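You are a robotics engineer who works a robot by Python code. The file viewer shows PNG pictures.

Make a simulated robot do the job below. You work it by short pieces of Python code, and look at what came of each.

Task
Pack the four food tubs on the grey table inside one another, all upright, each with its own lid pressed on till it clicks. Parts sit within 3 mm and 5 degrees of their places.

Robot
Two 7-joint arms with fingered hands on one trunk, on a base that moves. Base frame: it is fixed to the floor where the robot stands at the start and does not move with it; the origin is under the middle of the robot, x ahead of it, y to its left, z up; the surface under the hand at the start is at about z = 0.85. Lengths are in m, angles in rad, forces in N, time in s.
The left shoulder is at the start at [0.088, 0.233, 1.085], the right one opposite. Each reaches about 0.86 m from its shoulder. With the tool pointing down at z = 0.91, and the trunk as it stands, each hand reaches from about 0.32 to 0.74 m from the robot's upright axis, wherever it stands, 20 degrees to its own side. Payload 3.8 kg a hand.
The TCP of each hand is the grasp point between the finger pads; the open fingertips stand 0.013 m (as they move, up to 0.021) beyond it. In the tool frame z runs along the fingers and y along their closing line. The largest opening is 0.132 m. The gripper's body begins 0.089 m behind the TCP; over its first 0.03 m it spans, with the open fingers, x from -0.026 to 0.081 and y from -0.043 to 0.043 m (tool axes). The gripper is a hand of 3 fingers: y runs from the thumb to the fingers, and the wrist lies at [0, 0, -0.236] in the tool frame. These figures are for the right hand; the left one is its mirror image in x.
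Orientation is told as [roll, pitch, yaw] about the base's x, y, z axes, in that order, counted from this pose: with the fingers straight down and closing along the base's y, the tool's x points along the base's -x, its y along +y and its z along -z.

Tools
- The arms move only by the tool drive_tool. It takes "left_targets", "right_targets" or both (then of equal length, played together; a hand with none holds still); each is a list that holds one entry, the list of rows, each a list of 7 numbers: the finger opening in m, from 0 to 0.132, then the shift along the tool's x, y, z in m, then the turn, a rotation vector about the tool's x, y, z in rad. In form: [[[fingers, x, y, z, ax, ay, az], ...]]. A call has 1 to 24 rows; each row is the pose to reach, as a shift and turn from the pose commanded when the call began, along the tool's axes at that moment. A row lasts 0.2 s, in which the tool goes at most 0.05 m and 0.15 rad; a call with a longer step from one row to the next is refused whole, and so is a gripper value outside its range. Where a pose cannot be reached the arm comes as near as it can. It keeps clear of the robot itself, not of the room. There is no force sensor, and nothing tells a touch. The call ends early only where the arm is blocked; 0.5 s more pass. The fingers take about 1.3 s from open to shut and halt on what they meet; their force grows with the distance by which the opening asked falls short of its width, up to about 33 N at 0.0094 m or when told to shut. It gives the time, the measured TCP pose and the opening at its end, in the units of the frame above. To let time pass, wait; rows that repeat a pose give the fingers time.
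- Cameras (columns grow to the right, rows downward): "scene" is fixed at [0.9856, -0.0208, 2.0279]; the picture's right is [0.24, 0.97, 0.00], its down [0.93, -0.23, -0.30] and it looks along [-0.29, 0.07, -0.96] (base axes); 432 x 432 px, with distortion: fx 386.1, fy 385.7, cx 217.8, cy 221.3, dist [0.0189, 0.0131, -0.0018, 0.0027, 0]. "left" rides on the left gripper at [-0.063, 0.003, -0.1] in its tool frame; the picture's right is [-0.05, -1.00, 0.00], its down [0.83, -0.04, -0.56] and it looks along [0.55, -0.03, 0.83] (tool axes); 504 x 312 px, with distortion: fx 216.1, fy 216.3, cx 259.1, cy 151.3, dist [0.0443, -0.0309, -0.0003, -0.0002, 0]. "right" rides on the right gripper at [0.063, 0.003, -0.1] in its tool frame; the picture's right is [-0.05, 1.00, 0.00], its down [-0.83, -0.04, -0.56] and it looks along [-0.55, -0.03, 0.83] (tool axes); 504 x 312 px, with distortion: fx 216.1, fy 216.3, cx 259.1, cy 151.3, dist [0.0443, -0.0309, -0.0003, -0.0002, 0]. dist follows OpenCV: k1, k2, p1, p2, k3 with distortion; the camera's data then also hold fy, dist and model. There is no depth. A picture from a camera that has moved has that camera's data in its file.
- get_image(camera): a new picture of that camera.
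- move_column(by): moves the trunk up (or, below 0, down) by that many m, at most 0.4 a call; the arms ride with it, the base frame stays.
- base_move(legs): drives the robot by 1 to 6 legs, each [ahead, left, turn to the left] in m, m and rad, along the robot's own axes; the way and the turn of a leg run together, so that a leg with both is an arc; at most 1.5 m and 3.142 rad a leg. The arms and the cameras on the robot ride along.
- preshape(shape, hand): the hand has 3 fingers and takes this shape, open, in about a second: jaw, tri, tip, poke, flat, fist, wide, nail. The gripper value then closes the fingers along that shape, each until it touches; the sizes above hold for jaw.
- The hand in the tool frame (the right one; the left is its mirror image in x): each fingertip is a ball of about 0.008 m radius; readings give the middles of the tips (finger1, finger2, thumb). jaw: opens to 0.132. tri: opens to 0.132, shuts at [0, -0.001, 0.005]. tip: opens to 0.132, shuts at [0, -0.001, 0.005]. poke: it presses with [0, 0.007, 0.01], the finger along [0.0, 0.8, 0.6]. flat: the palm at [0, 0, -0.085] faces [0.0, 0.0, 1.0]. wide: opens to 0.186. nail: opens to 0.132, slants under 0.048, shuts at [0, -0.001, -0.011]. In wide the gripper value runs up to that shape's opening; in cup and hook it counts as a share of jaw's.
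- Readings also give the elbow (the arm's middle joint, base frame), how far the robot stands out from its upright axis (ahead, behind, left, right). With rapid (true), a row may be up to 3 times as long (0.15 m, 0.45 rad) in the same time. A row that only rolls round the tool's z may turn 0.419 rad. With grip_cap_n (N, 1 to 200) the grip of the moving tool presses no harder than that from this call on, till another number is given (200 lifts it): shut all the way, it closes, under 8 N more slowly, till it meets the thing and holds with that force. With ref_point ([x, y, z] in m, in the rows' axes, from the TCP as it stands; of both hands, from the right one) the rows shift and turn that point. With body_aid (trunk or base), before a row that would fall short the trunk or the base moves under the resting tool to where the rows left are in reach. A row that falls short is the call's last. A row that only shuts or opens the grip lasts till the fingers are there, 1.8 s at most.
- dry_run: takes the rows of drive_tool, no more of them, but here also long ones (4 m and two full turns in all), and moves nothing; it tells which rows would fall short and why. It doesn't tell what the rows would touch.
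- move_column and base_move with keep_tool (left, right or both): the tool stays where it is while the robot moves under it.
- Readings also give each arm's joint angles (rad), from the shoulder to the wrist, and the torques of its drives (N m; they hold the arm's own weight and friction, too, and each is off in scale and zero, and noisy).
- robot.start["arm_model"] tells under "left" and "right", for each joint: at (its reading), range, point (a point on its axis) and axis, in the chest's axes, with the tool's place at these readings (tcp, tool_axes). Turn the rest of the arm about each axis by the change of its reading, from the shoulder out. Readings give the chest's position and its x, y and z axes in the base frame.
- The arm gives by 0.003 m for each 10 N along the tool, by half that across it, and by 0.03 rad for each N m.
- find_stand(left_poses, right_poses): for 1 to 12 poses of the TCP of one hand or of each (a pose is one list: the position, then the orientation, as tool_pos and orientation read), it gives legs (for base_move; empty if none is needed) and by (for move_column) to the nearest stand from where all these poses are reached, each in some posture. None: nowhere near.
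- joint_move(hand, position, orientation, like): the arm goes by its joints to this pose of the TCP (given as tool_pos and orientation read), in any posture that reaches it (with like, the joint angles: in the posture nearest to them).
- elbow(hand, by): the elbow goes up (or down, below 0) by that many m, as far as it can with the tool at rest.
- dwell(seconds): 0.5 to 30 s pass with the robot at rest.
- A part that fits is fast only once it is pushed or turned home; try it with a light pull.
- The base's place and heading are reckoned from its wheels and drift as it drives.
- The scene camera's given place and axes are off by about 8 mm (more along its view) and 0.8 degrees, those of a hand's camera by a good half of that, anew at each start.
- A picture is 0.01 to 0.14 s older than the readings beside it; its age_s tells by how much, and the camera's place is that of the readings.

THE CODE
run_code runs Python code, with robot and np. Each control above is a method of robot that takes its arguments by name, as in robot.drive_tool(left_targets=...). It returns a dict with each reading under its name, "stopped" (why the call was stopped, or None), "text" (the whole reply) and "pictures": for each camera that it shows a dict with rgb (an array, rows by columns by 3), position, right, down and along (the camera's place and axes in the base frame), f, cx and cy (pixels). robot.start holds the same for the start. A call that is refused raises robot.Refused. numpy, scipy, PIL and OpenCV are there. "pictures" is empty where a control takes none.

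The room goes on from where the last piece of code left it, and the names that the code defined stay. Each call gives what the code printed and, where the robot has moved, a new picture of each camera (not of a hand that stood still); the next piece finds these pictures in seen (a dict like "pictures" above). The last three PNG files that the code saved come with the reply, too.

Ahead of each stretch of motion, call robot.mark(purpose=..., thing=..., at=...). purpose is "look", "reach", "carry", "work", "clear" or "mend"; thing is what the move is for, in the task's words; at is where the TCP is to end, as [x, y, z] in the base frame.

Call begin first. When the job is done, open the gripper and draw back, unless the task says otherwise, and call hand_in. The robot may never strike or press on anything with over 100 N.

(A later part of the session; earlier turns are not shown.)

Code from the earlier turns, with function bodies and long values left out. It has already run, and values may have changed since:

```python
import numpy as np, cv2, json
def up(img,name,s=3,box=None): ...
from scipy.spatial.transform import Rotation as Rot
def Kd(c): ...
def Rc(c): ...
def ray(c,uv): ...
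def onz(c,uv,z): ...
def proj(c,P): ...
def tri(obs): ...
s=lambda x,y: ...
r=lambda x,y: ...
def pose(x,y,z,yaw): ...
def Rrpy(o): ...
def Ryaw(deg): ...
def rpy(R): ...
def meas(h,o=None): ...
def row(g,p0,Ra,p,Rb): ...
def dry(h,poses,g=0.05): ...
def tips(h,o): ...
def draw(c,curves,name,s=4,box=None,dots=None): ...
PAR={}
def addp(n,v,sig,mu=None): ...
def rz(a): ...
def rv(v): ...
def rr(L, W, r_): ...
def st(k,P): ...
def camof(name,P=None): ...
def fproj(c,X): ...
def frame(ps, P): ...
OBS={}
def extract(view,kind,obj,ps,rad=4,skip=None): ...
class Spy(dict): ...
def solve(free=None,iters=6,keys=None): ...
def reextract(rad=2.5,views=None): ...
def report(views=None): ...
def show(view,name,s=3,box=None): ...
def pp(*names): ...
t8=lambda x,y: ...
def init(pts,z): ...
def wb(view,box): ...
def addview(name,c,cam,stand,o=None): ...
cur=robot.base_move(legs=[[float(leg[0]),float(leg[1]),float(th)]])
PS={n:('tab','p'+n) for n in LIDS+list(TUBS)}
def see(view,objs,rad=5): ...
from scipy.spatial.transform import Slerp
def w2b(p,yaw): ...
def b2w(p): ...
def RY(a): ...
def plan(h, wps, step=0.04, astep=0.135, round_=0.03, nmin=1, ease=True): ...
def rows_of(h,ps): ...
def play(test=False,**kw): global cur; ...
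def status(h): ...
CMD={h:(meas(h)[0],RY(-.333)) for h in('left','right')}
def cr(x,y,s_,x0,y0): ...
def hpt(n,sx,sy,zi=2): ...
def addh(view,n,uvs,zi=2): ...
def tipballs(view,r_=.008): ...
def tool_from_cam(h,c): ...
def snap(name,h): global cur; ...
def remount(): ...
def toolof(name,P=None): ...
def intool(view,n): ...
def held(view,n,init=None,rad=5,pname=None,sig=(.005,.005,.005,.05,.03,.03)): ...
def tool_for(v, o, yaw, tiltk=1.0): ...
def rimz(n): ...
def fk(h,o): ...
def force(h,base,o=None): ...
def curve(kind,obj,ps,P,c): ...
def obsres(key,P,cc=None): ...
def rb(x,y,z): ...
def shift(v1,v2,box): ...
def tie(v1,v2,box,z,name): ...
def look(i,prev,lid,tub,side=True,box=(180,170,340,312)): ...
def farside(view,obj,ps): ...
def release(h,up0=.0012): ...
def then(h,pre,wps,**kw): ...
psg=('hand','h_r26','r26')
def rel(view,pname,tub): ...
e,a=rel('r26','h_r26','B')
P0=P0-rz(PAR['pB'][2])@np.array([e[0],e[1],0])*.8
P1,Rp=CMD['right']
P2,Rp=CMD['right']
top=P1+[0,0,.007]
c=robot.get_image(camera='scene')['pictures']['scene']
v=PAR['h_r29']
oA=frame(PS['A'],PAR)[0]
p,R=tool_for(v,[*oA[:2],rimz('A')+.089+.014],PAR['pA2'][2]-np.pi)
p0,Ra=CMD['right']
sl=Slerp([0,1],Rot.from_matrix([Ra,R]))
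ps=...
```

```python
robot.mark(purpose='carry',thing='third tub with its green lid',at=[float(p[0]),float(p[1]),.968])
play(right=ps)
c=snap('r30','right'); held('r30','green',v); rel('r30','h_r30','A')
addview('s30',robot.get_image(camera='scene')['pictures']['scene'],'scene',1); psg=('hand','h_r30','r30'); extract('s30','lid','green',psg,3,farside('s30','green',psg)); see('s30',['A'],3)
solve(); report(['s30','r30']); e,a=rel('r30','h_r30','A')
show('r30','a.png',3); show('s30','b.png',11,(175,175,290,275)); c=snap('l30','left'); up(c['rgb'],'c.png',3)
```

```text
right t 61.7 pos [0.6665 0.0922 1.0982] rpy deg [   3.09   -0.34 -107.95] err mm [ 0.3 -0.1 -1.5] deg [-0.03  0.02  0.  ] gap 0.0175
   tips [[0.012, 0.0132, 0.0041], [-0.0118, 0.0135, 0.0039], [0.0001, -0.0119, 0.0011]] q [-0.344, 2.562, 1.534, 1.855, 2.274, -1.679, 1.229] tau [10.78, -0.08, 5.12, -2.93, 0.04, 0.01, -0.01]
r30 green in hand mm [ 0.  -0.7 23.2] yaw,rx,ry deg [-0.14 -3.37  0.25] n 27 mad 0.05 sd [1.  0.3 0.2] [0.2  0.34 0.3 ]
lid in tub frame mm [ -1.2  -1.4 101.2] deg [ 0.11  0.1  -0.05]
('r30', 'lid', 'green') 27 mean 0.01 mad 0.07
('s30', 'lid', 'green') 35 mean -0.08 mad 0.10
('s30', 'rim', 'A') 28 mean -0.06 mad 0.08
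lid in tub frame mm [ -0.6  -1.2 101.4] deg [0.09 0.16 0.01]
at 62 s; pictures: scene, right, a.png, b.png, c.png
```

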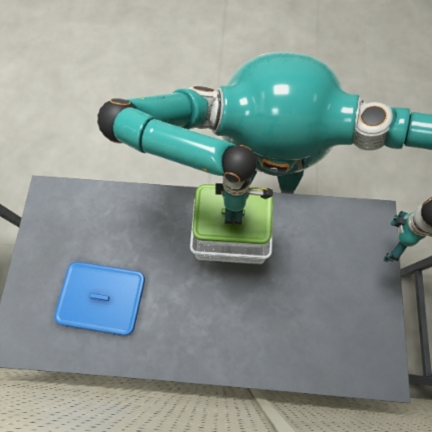

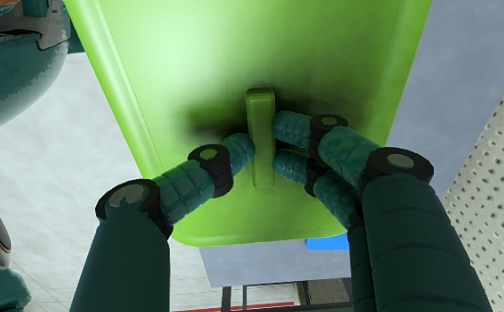

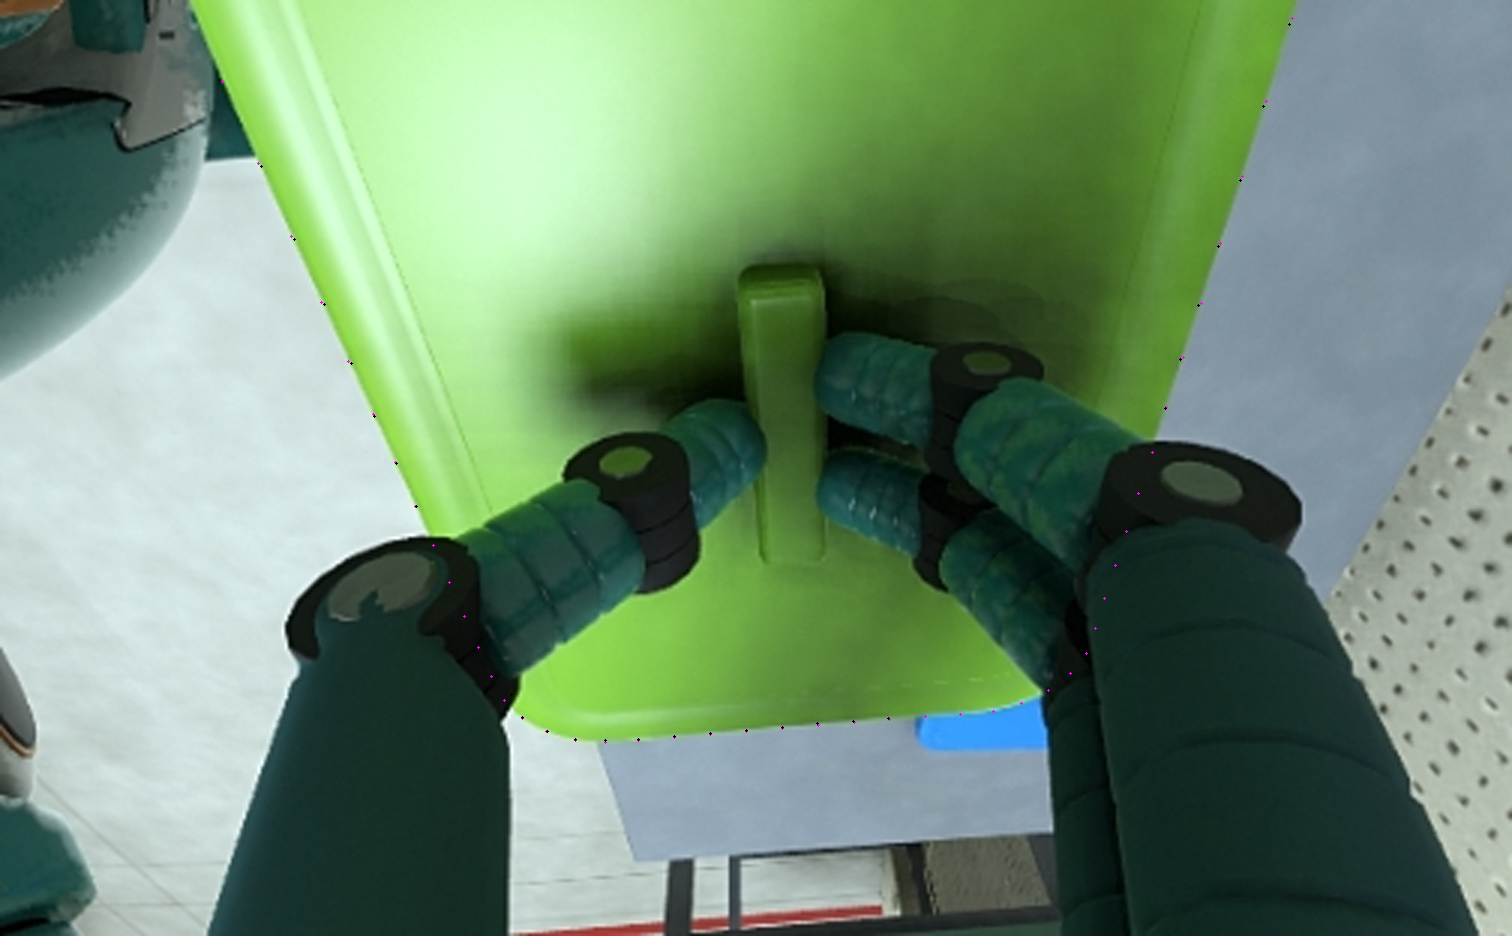

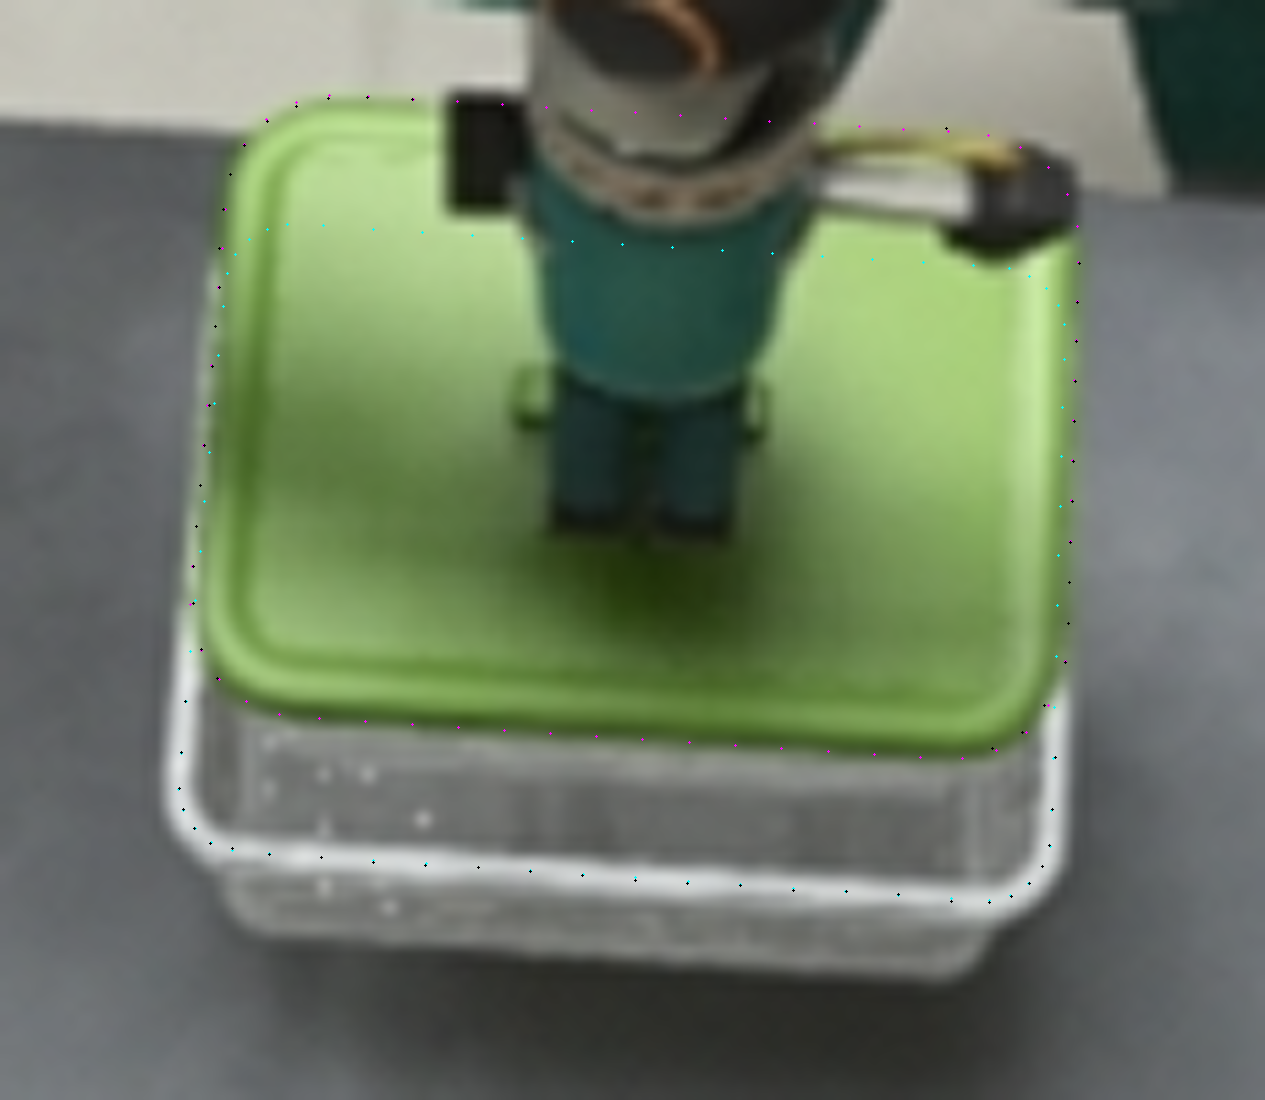

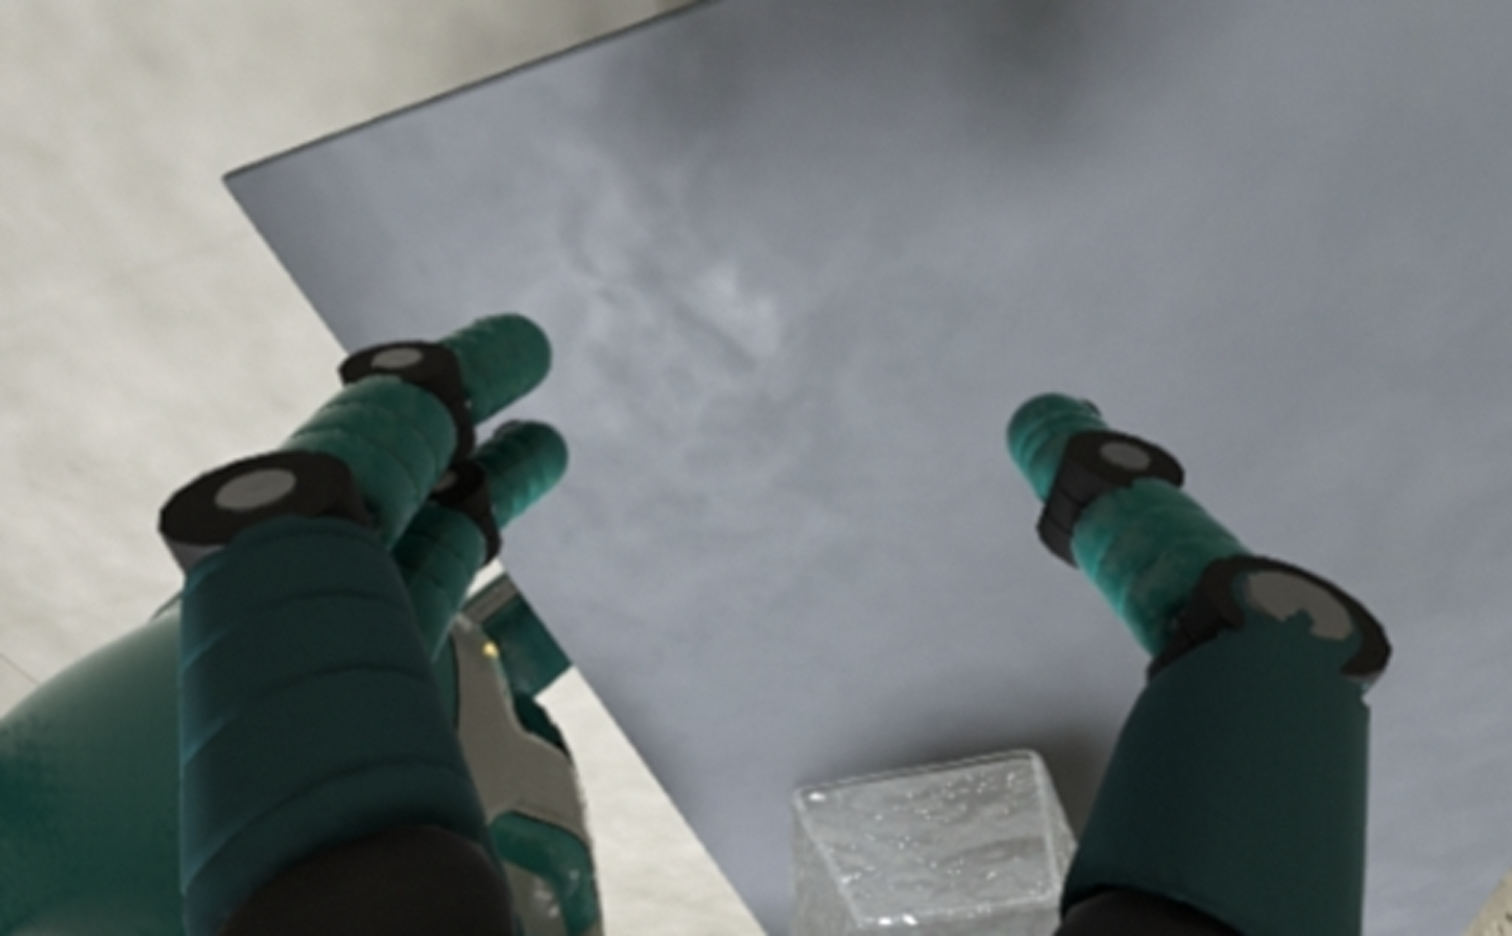

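```python
base=cur; P0,Rp=CMD['right']; P0=P0-rz(PAR['pA2'][2])@np.array([e[0],e[1],0])
drop=e[2]+PAR['dimA'][3]-(.0892+.0032); print(drop,cur['right_elbow'])
psd=[(P0-[0,0,dz],Rp,0.) for dz in (.008,.026,.048,.07,.092,drop-.02,drop-.009,drop-.003,drop+.002)]
play(right=psd,test=True)
pb,ab=w2b([*PAR['pblue'][:2],PAR['tz'][0]+.031],PAR['pblue'][2]-np.pi); Rb=RY(ab)
pA_=P0-[0,0,drop]
rest=[(pA_+[0,0,.07],Rp,.03),(rb(.5,-.33,1.03),Rb,.03),(pb+[0,0,.06],Rb,.03),(pb,Rb,.03),(pb+[0,0,.05],Rb,.03),(rb(.5,-.38,1.035),Rb,.03),(pA_+[0,0,.06],Rp,.03),(pA_+[0,0,.005],Rp,.03)]
play(right=psd+rest,test=True)
```

```text
0.13031356164012126 [0.4592, -0.1228, 1.2774]
every row is in reach
every row is in reach
at 62 s; pictures: scene
```

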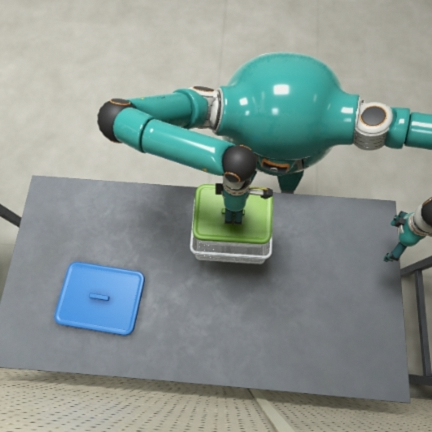

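```python
play(right=psd[:5]); look(31,30,'green','A',False)
e31,a31=rel('r31','h_r31','A')
if np.abs(e31[:2]).max()<.003 and not cur['stopped']:
    base=cur; dl=-rz(PAR['pA2'][2])@np.array([e31[0],e31[1],0])*.6
    play(right=[(q[0]+dl,q[1],q[2]) for q in psd[5:]]); look(32,31,'green','A',False); see('r32',['A'],4); report(['r32']); show('r32','a.png',3)
```

```text
right t 63.5 pos [0.6648 0.0927 1.0079] rpy deg [   3.27   -0.29 -107.72] err mm [-0.4 -0.5  0.2] deg [-0.03 -0.16  0.23] gap 0.0175
   tips [[0.012, 0.0132, 0.0041], [-0.0118, 0.0135, 0.0039], [0.0001, -0.0119, 0.0011]] q [-0.449, 2.538, 1.443, 2.073, 2.142, -1.454, 1.307] tau [10.22, -0.72, 5.29, -2.67, 0.11, -0.02, 0.04]
r31 green in hand mm [ 0.  -0.8 23.2] yaw,rx,ry deg [-0.12 -3.46  0.25] n 28 mad 0.07 sd [1.  0.2 0.2] [0.21 0.27 0.31]
lid in tub frame mm [1.1 0.7 9.8] deg [0.24 0.09 0.11]
F [0.3637 0.1655 0.3179]
lid in tub frame mm [1.1 0.7 9.8] deg [0.24 0.09 0.11]
right t 64.6 pos [0.6667 0.0932 0.9678] rpy deg [   3.27   -0.29 -107.89] err mm [1.3 0.7 0.4] deg [-0.03 -0.16  0.06] gap 0.0175
   tips [[0.012, 0.0132, 0.0041], [-0.0118, 0.0135, 0.0039], [0.0001, -0.0119, 0.0011]] q [-0.527, 2.545, 1.415, 2.135, 2.049, -1.37, 1.347] tau [9.41, -0.28, 4.0, -1.8, 0.0, 0.08, -0.02]
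r32 green in hand mm [ 0.2 -0.7 23. ] yaw,rx,ry deg [-0.12 -3.38  0.29] n 31 mad 0.05 sd [1.  0.2 0.2] [0.2  0.23 0.29]
lid in tub frame mm [ -0.5  -1.2 -28.5] deg [ 0.18 -0.06  0.15]
F [-0.6468 -0.0129  4.2313]
('r32', 'lid', 'green') 31 mean 0.02 mad 0.05
('r32', 'rim', 'A') 10 mean 1.28 mad 1.28
at 65 s; pictures: scene, right, a.png
```

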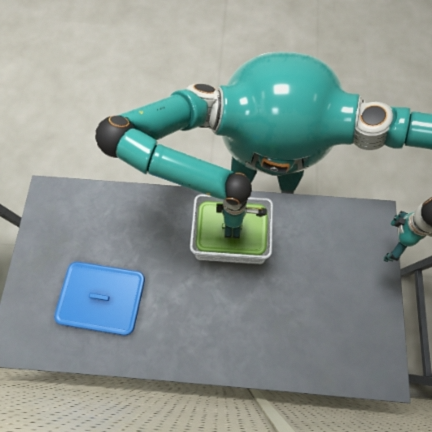

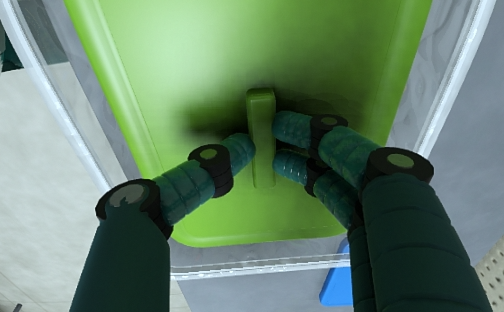

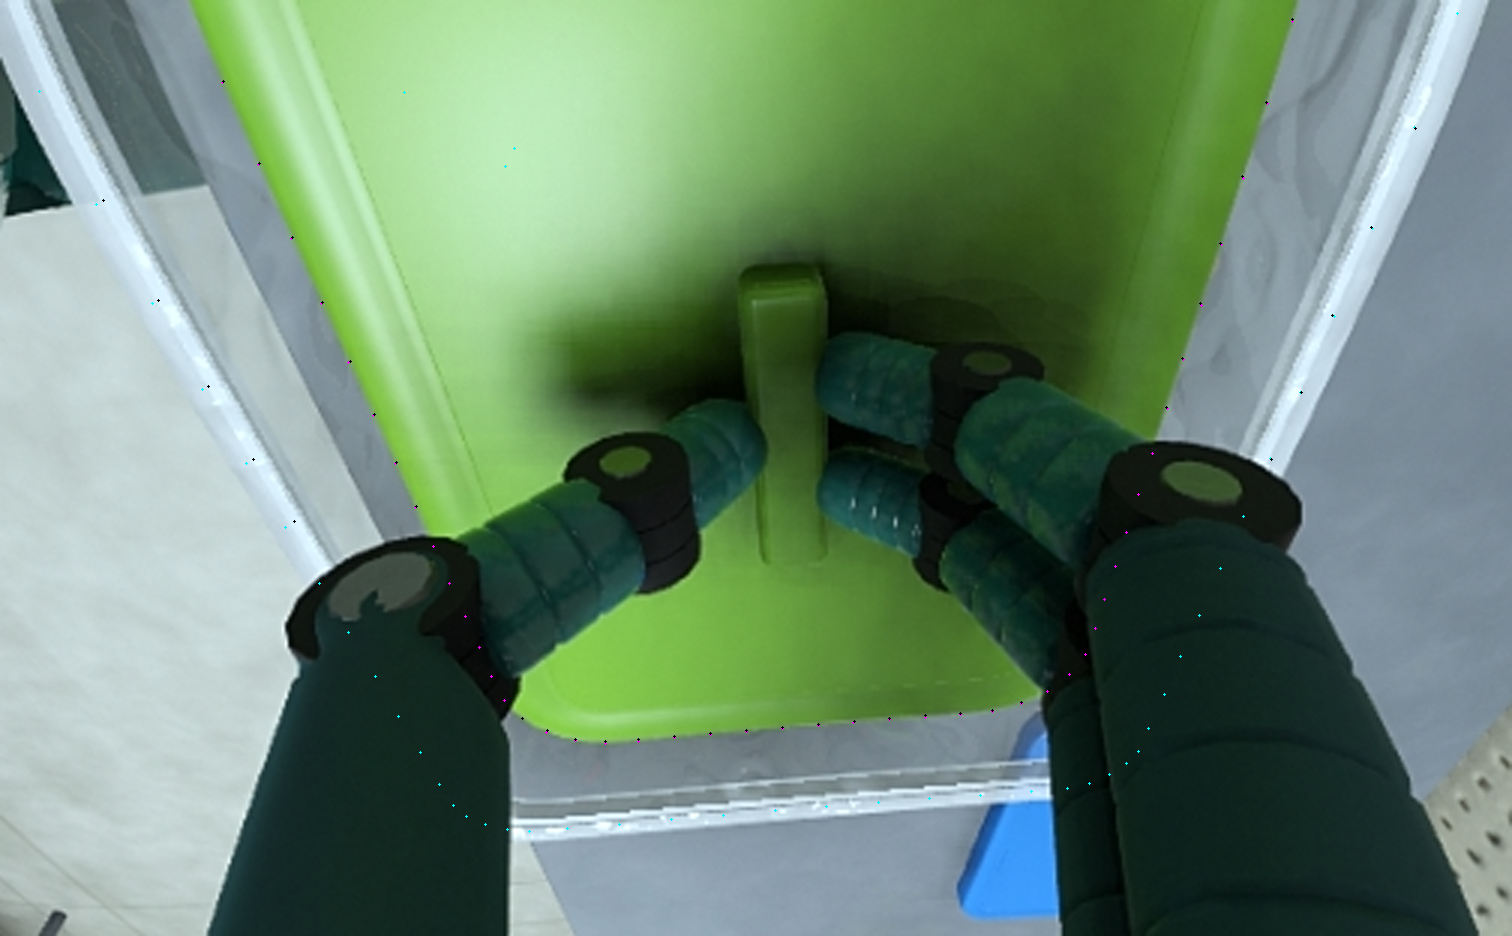

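```python
solve(); rel('r32','h_r32','A')
pb,ab=w2b([*PAR['pblue'][:2],PAR['tz'][0]+.031],PAR['pblue'][2]-np.pi); Rb=RY(ab)
P1,Rp=CMD['right']; sl=Slerp([0,1],Rot.from_matrix([Rp,Rb]))
ps=then('right',release('right'),[(P1+[0,0,.075],Rp,.03),(rb(.48,-.32,1.035),sl(.6).as_matrix(),.03),(pb+[0,0,.055],Rb,.03),(pb,Rb,.03)],step=.044,round_=.035); print(len(ps)); play(right=ps,test=True)
robot.mark(purpose='clear',thing='third tub with its green lid',at=[float(x) for x in P1+[0,0,.075]])
play(right=ps[:6])
c=snap('r33','right'); see('r33',['A','blue'],4); show('r33','c.png',3)
if not cur['stopped']:
    robot.mark(purpose='reach',thing='blue lid',at=[float(x) for x in pb-[0,0,.006]])
    play(right=ps[6:])
    c=snap('r34','right'); see('r34',['blue'],5); print(intool('r34','blue')); show('r34','a.png',3)
    addview('s34',robot.get_image(camera='scene')['pictures']['scene'],'scene',1); see('s34',['A'],2.5); show('s34','b.png',12,(180,185,285,275));
```

```text
lid in tub frame mm [ -0.5  -0.6 -28. ] deg [ 0.22 -0.04  0.05]
19
every row is in reach
right t 66.3 pos [0.6668 0.0864 1.0344] rpy deg [   3.15   -0.29 -107.89] err mm [ 0.1  0.7 -0.8] deg [ 0.   -0.05  0.06] gap 0.029
   tips [[0.0122, 0.0219, 0.0049], [-0.0123, 0.0223, 0.0054], [-0.0004, -0.0222, 0.0042]] q [-0.44, 2.522, 1.491, 2.016, 2.173, -1.531, 1.272] tau [9.73, 0.73, 4.35, -2.33, 0.1, -0.16, 0.06]
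right t 69.3 pos [ 0.7539 -0.3369  0.8811] rpy deg [  -0.06   -0.17 -113.33] err mm [-0.2 -0.2 -2.3] deg [-0.14  0.12  0.13] gap 0.0306
   tips [[0.012, 0.0223, 0.0059], [-0.0129, 0.0225, 0.0049], [-0.0003, -0.0243, 0.0041]] q [-1.065, 2.56, 1.218, 0.648, 2.11, -1.456, -0.089] tau [13.91, -4.19, 2.67, -1.87, 0.15, -0.04, 0.08]
(array([ 0.0007, -0.0014,  0.0286]), array([  0.2403,   0.0402, 179.9851]))
at 69 s; pictures: scene, right, c.png, a.png, b.png
```

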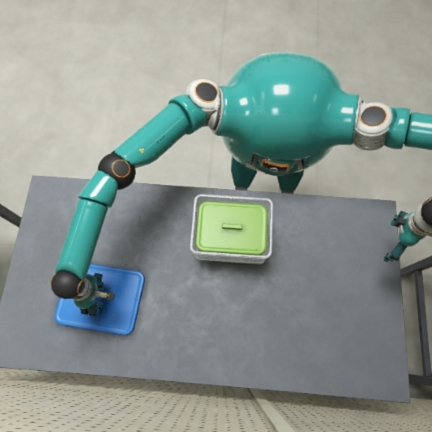

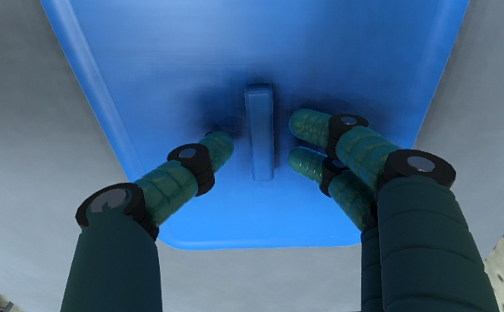

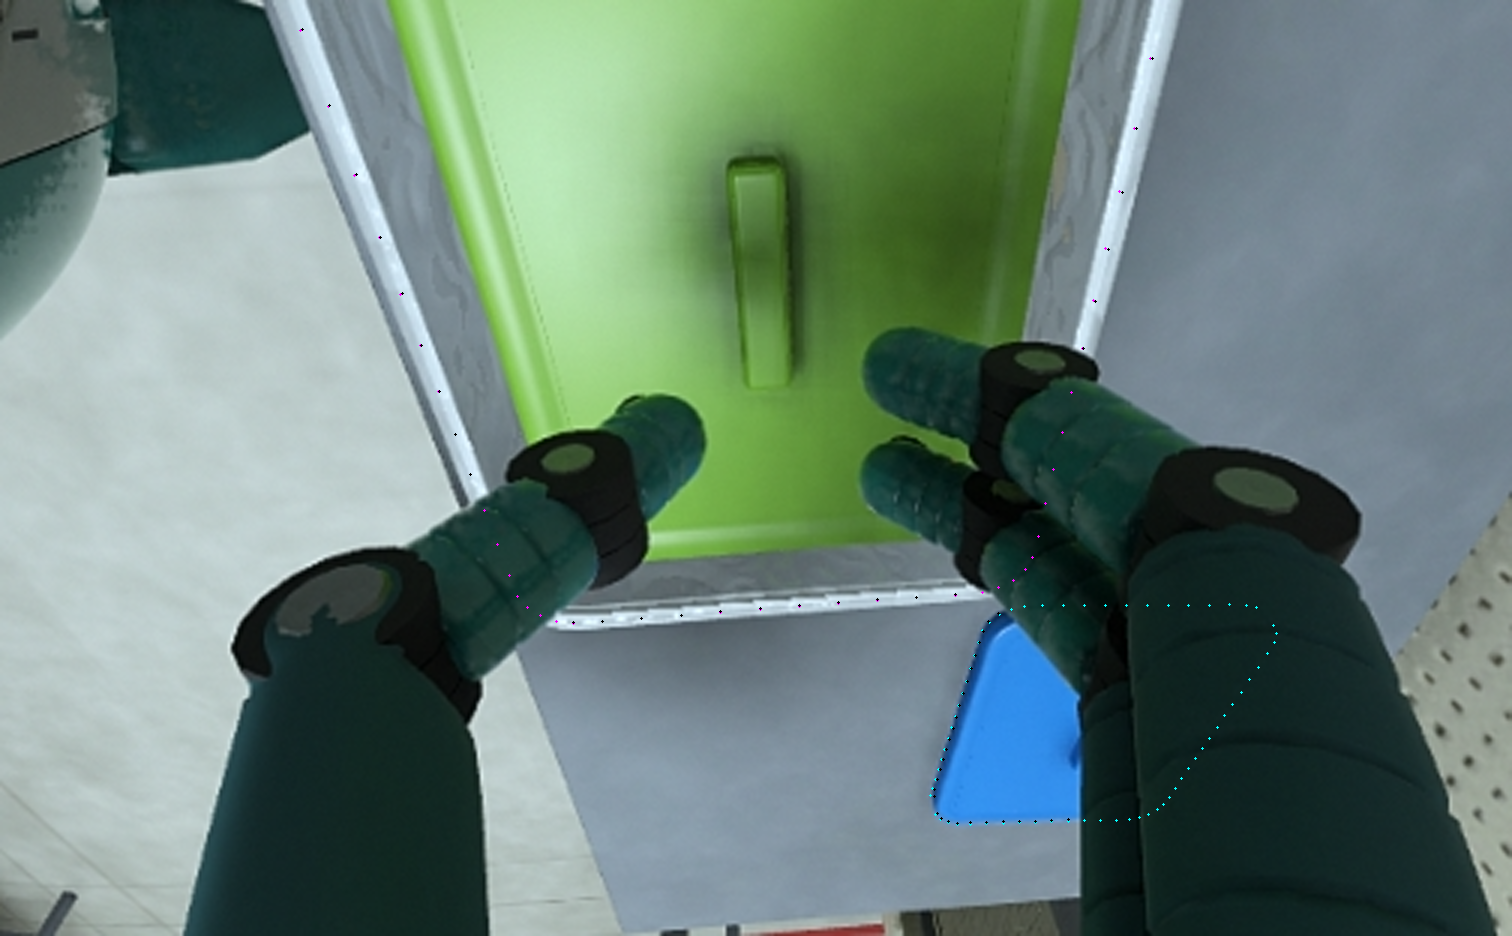

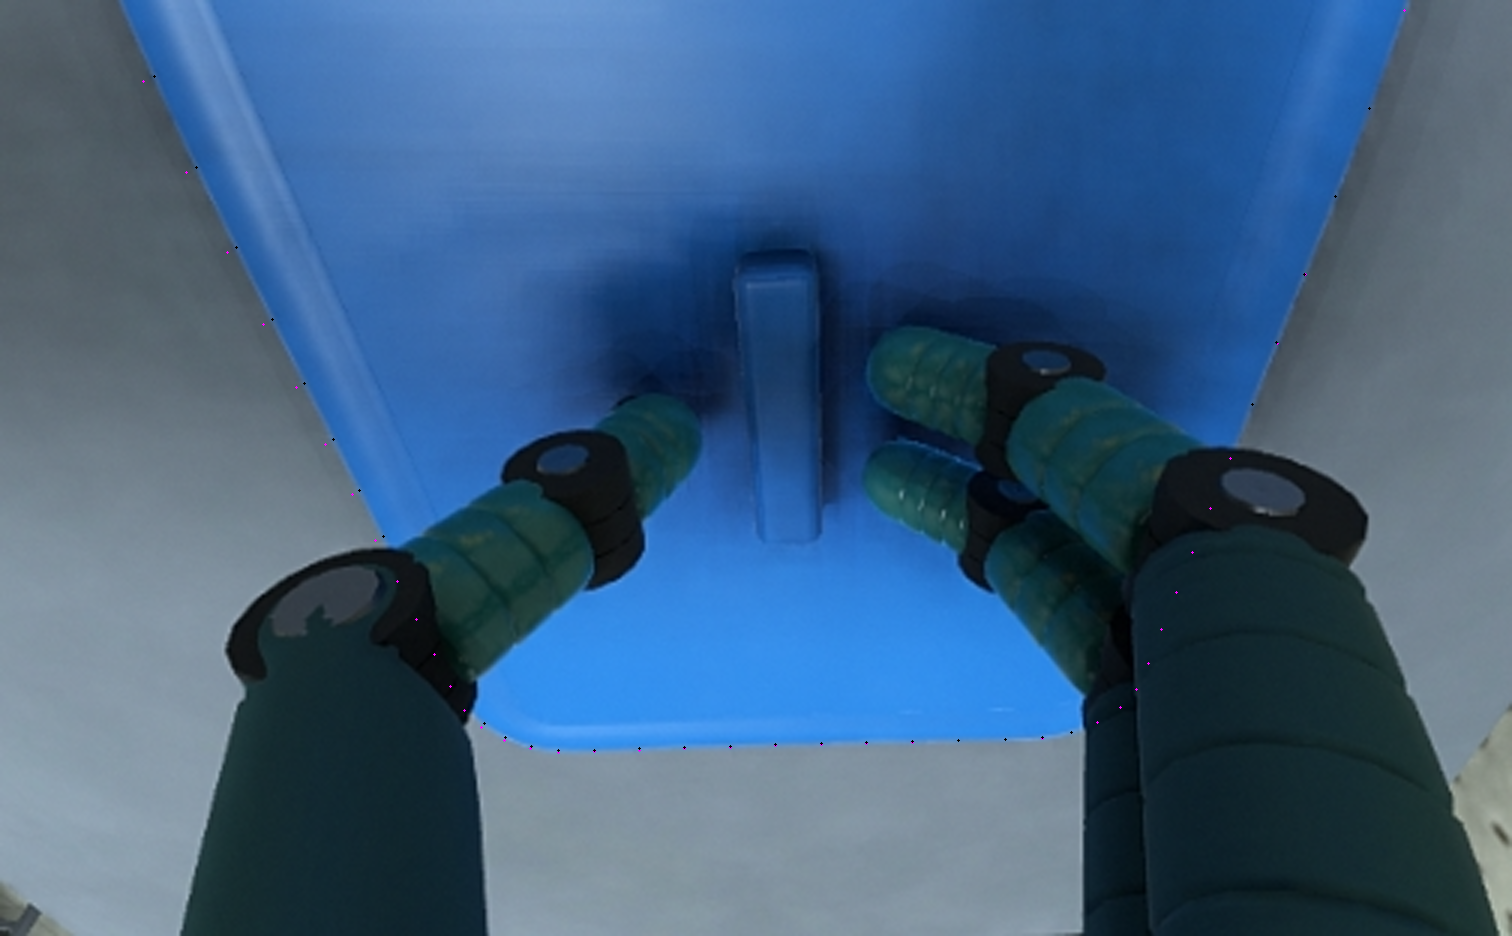

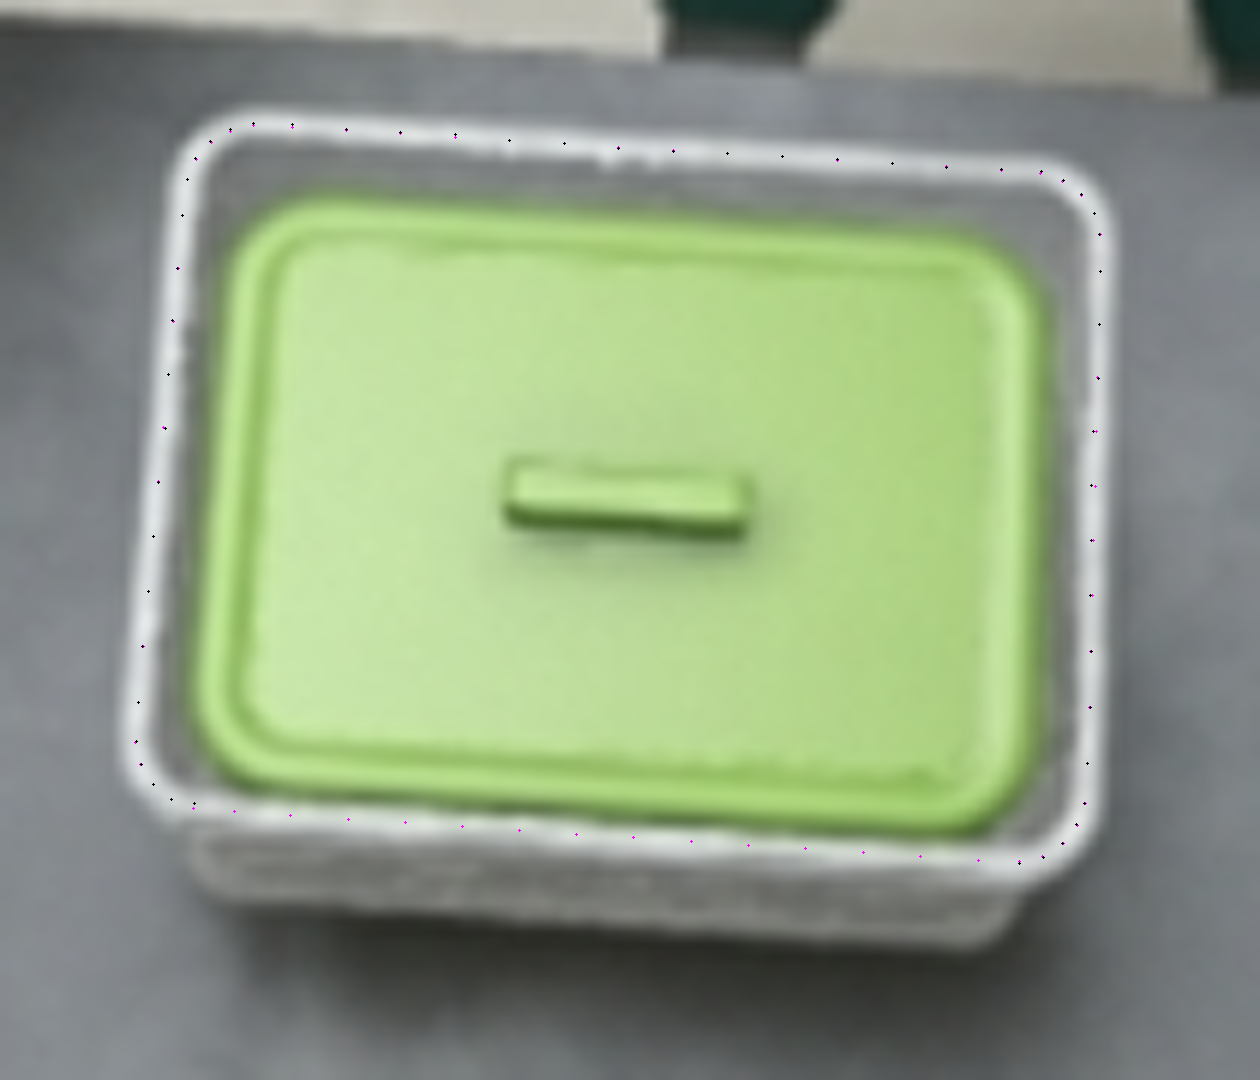

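```python
addp('grn_in',[*PAR['pA2'][:2],rimz('A')-.028,PAR['pA2'][2],0,0],[.005,.005,.001,.05,.004,.004]); psn=('free','grn_in')
extract('s34','lid','green',psn,3,farside('s34','green',psn)); extract('r33','lid','green',psn,5); solve(); reextract(2.5,['s34','r33','r34']); solve(); report(['s34','r33','r34'])
print('green in A mm',(rz(PAR['pA2'][2]).T@(PAR['grn_in'][:3]-[*PAR['pA2'][:2],rimz('A')]))*1e3,np.degrees(PAR['grn_in'][3]-PAR['pA2'][2]))
t,a=intool('r34','blue'); print(t,a)
p0,Ra=CMD['right']; p=p0+Ra@np.array([t[0]*.8,t[1]+.0003,t[2]-.0215])
play(right=[(p,Ra,.024),(p+[0,0,.04],Ra,0.),(rb(.54,-.42,1.04),Ra,0),(rb(.371,-.13,1.035),Ra,0),(rb(.371,-.13,.97),Ra,0)],test=True)
play(right=[(p,Ra,.024),(p,Ra,.024),(p,Ra,0.)])
c=snap('r35','right'); t,_=intool('r35','blue'); print(t); held('r35','blue',[*t,np.pi,0,0])
pA_,_=w2b([*PAR['pA2'][:2],.99],0)
robot.mark(purpose='carry',thing='blue lid',at=[float(v) for v in pA_])
play(right=[(p+[0,0,dz],Ra,0.) for dz in (.007,.02,.04)])
c=snap('r36','right'); held('r36','blue',PAR['h_r35']); show('r36','a.png',3);
```

```text
('r33', 'rim', 'A') 26 mean -0.03 mad 0.14
('r33', 'lid', 'blue') 29 mean -0.05 mad 0.08
('r34', 'lid', 'blue') 31 mean 0.02 mad 0.11
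('s34', 'rim', 'A') 54 mean 0.01 mad 0.06
('s34', 'lid', 'green') 52 mean -0.26 mad 0.26
('r33', 'lid', 'green') 28 mean 0.04 mad 0.07
green in A mm [  0.354   -0.5008 -28.0636] 0.07111218384334103
[-0.0004 -0.0006  0.0292] [  -0.1704    0.0373 -179.9452]
every row is in reach
right t 70.5 pos [ 0.7539 -0.3376  0.8742] rpy deg [   0.17   -0.23 -113.33] err mm [ 0.2 -0.7 -1.5] deg [-0.28 -0.07  0.13] gap 0.0188
   tips [[0.012, 0.0129, 0.0033], [-0.0122, 0.0131, 0.0031], [0.0004, -0.0119, 0.0002]] q [-1.075, 2.559, 1.216, 0.66, 2.11, -1.435, -0.084] tau [12.0, -3.71, 2.14, -1.42, 0.18, -0.25, 0.09]
[-0.0004 -0.0008  0.0225]
r35 blue in hand mm [-0.8  0.1 23. ] yaw,rx,ry deg [179.93  -0.29   0.28] n 25 mad 0.04 sd [1.  0.3 0.2] [0.21 0.22 0.24]
right t 71.5 pos [ 0.7544 -0.3364  0.9148] rpy deg [   0.06   -0.11 -113.33] err mm [ 0.7  0.5 -0.9] deg [-0.13 -0.01  0.13] gap 0.0179
   tips [[0.012, 0.0129, 0.0033], [-0.0121, 0.0127, 0.0041], [0.0004, -0.0119, 0.0002]] q [-1.002, 2.56, 1.211, 0.621, 2.098, -1.522, -0.098] tau [13.84, -3.47, 2.84, -1.69, 0.1, -0.22, 0.09]
r36 blue in hand mm [-0.5 -1.  23.2] yaw,rx,ry deg [179.87  -3.34   0.32] n 26 mad 0.07 sd [1.  0.2 0.2] [0.21 0.21 0.25]
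at 72 s; pictures: scene, right, a.png
```

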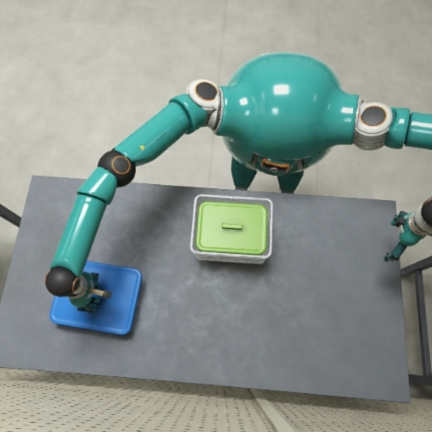

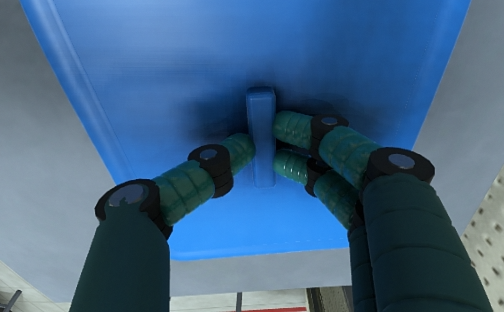

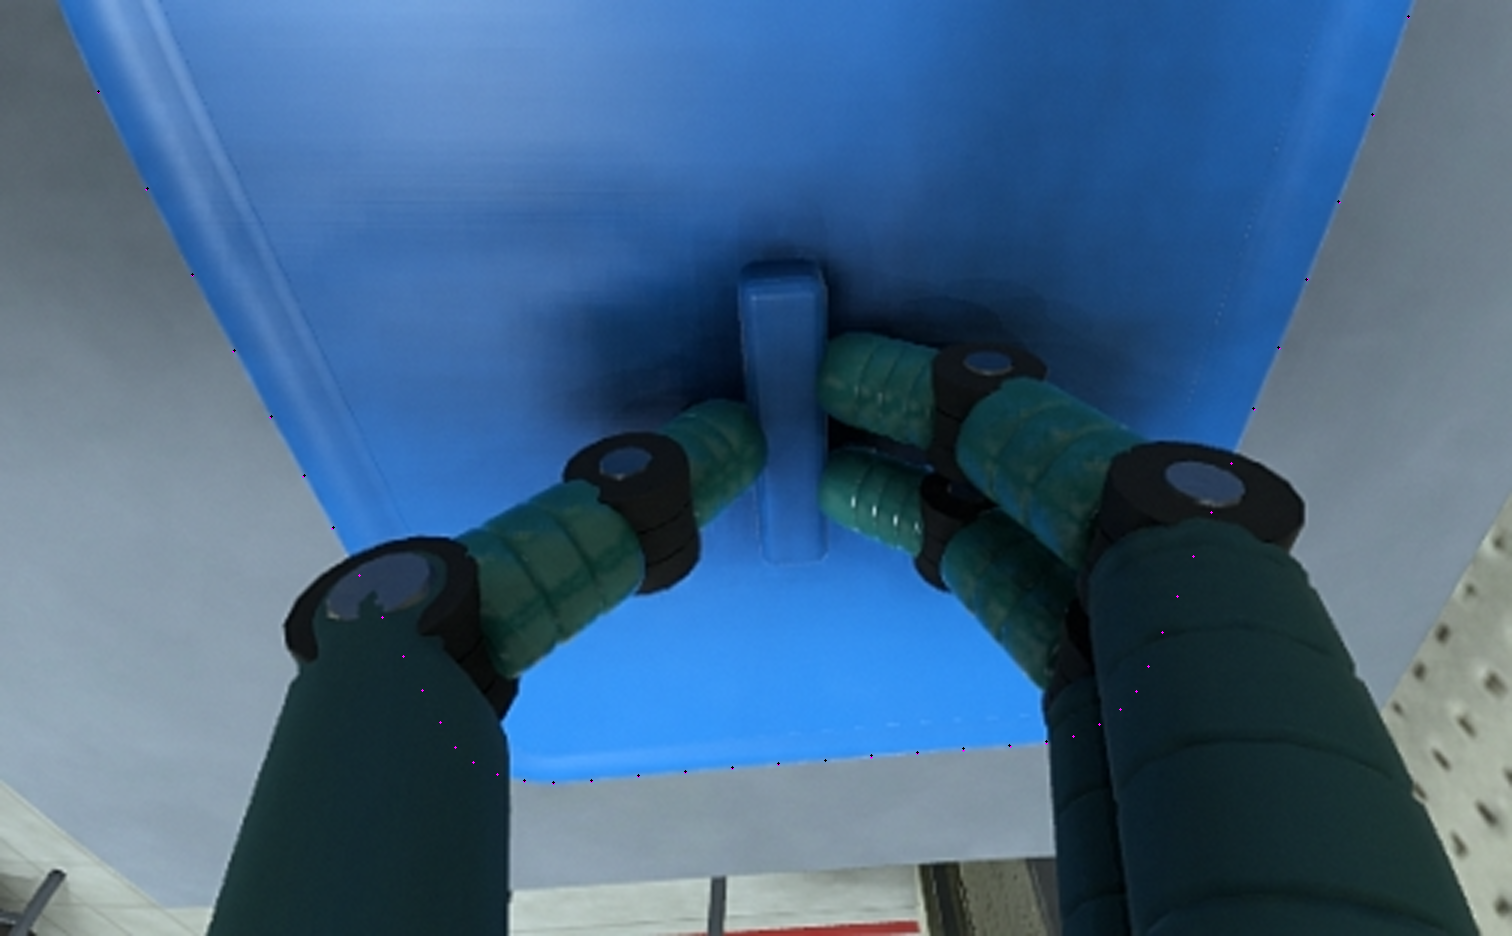

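```python
v=PAR['h_r36']; p,R=tool_for(v,[*PAR['pA2'][:2],rimz('A')+.012],PAR['pA2'][2]); print(p,np.degrees(rpy(R)))
p0,Ra=CMD['right']; sl=Slerp([0,1],Rot.from_matrix([Ra,R]))
ps=plan('right',[(rb(.53,-.44,1.04),sl(.6).as_matrix(),0.),(rb(.39,-.17,1.035),R,0.),(p,R,0.)],step=.036,round_=.04); print(len(ps)); play(right=ps,test=True)
play(right=ps)
c=snap('r37','right'); held('r37','blue',v); rel('r37','h_r37','A')
addview('s37',robot.get_image(camera='scene')['pictures']['scene'],'scene',1); psb=('hand','h_r37','r37'); extract('s37','lid','blue',psb,3,farside('s37','blue',psb))
solve(); report(['s37','r37']); e,a=rel('r37','h_r37','A'); show('r37','a.png',3); show('s37','b.png',12,(180,185,285,275));
```

```text
[0.6667 0.0923 1.009 ] [   3.3361   -0.3209 -108.0173]
16
every row is in reach
right t 75.2 pos [0.6679 0.092  1.0074] rpy deg [   2.98   -0.46 -108.17] err mm [ 1.2 -0.3 -1.6] deg [-0.02  0.38 -0.16] gap 0.0179
   tips [[0.012, 0.0129, 0.0033], [-0.0121, 0.0127, 0.0041], [0.0004, -0.0109, 0.0013]] q [-0.442, 2.543, 1.436, 2.059, 2.147, -1.457, 1.302] tau [9.31, 0.13, 4.12, -3.43, 0.28, -0.02, 0.05]
r37 blue in hand mm [-0.2 -0.7 23.2] yaw,rx,ry deg [179.83  -3.45   0.26] n 25 mad 0.06 sd [1.1 0.2 0.2] [0.23 0.21 0.26]
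lid in tub frame mm [-0.8 -1.8 10.5] deg [ 0.43  0.12 -0.26]
('r37', 'lid', 'blue') 25 mean 0.02 mad 0.09
('s37', 'lid', 'blue') 44 mean -0.21 mad 0.21
lid in tub frame mm [ 1.6 -1.4 11. ] deg [ 0.42  0.47 -0.26]
at 75 s; pictures: scene, right, a.png, b.png
```

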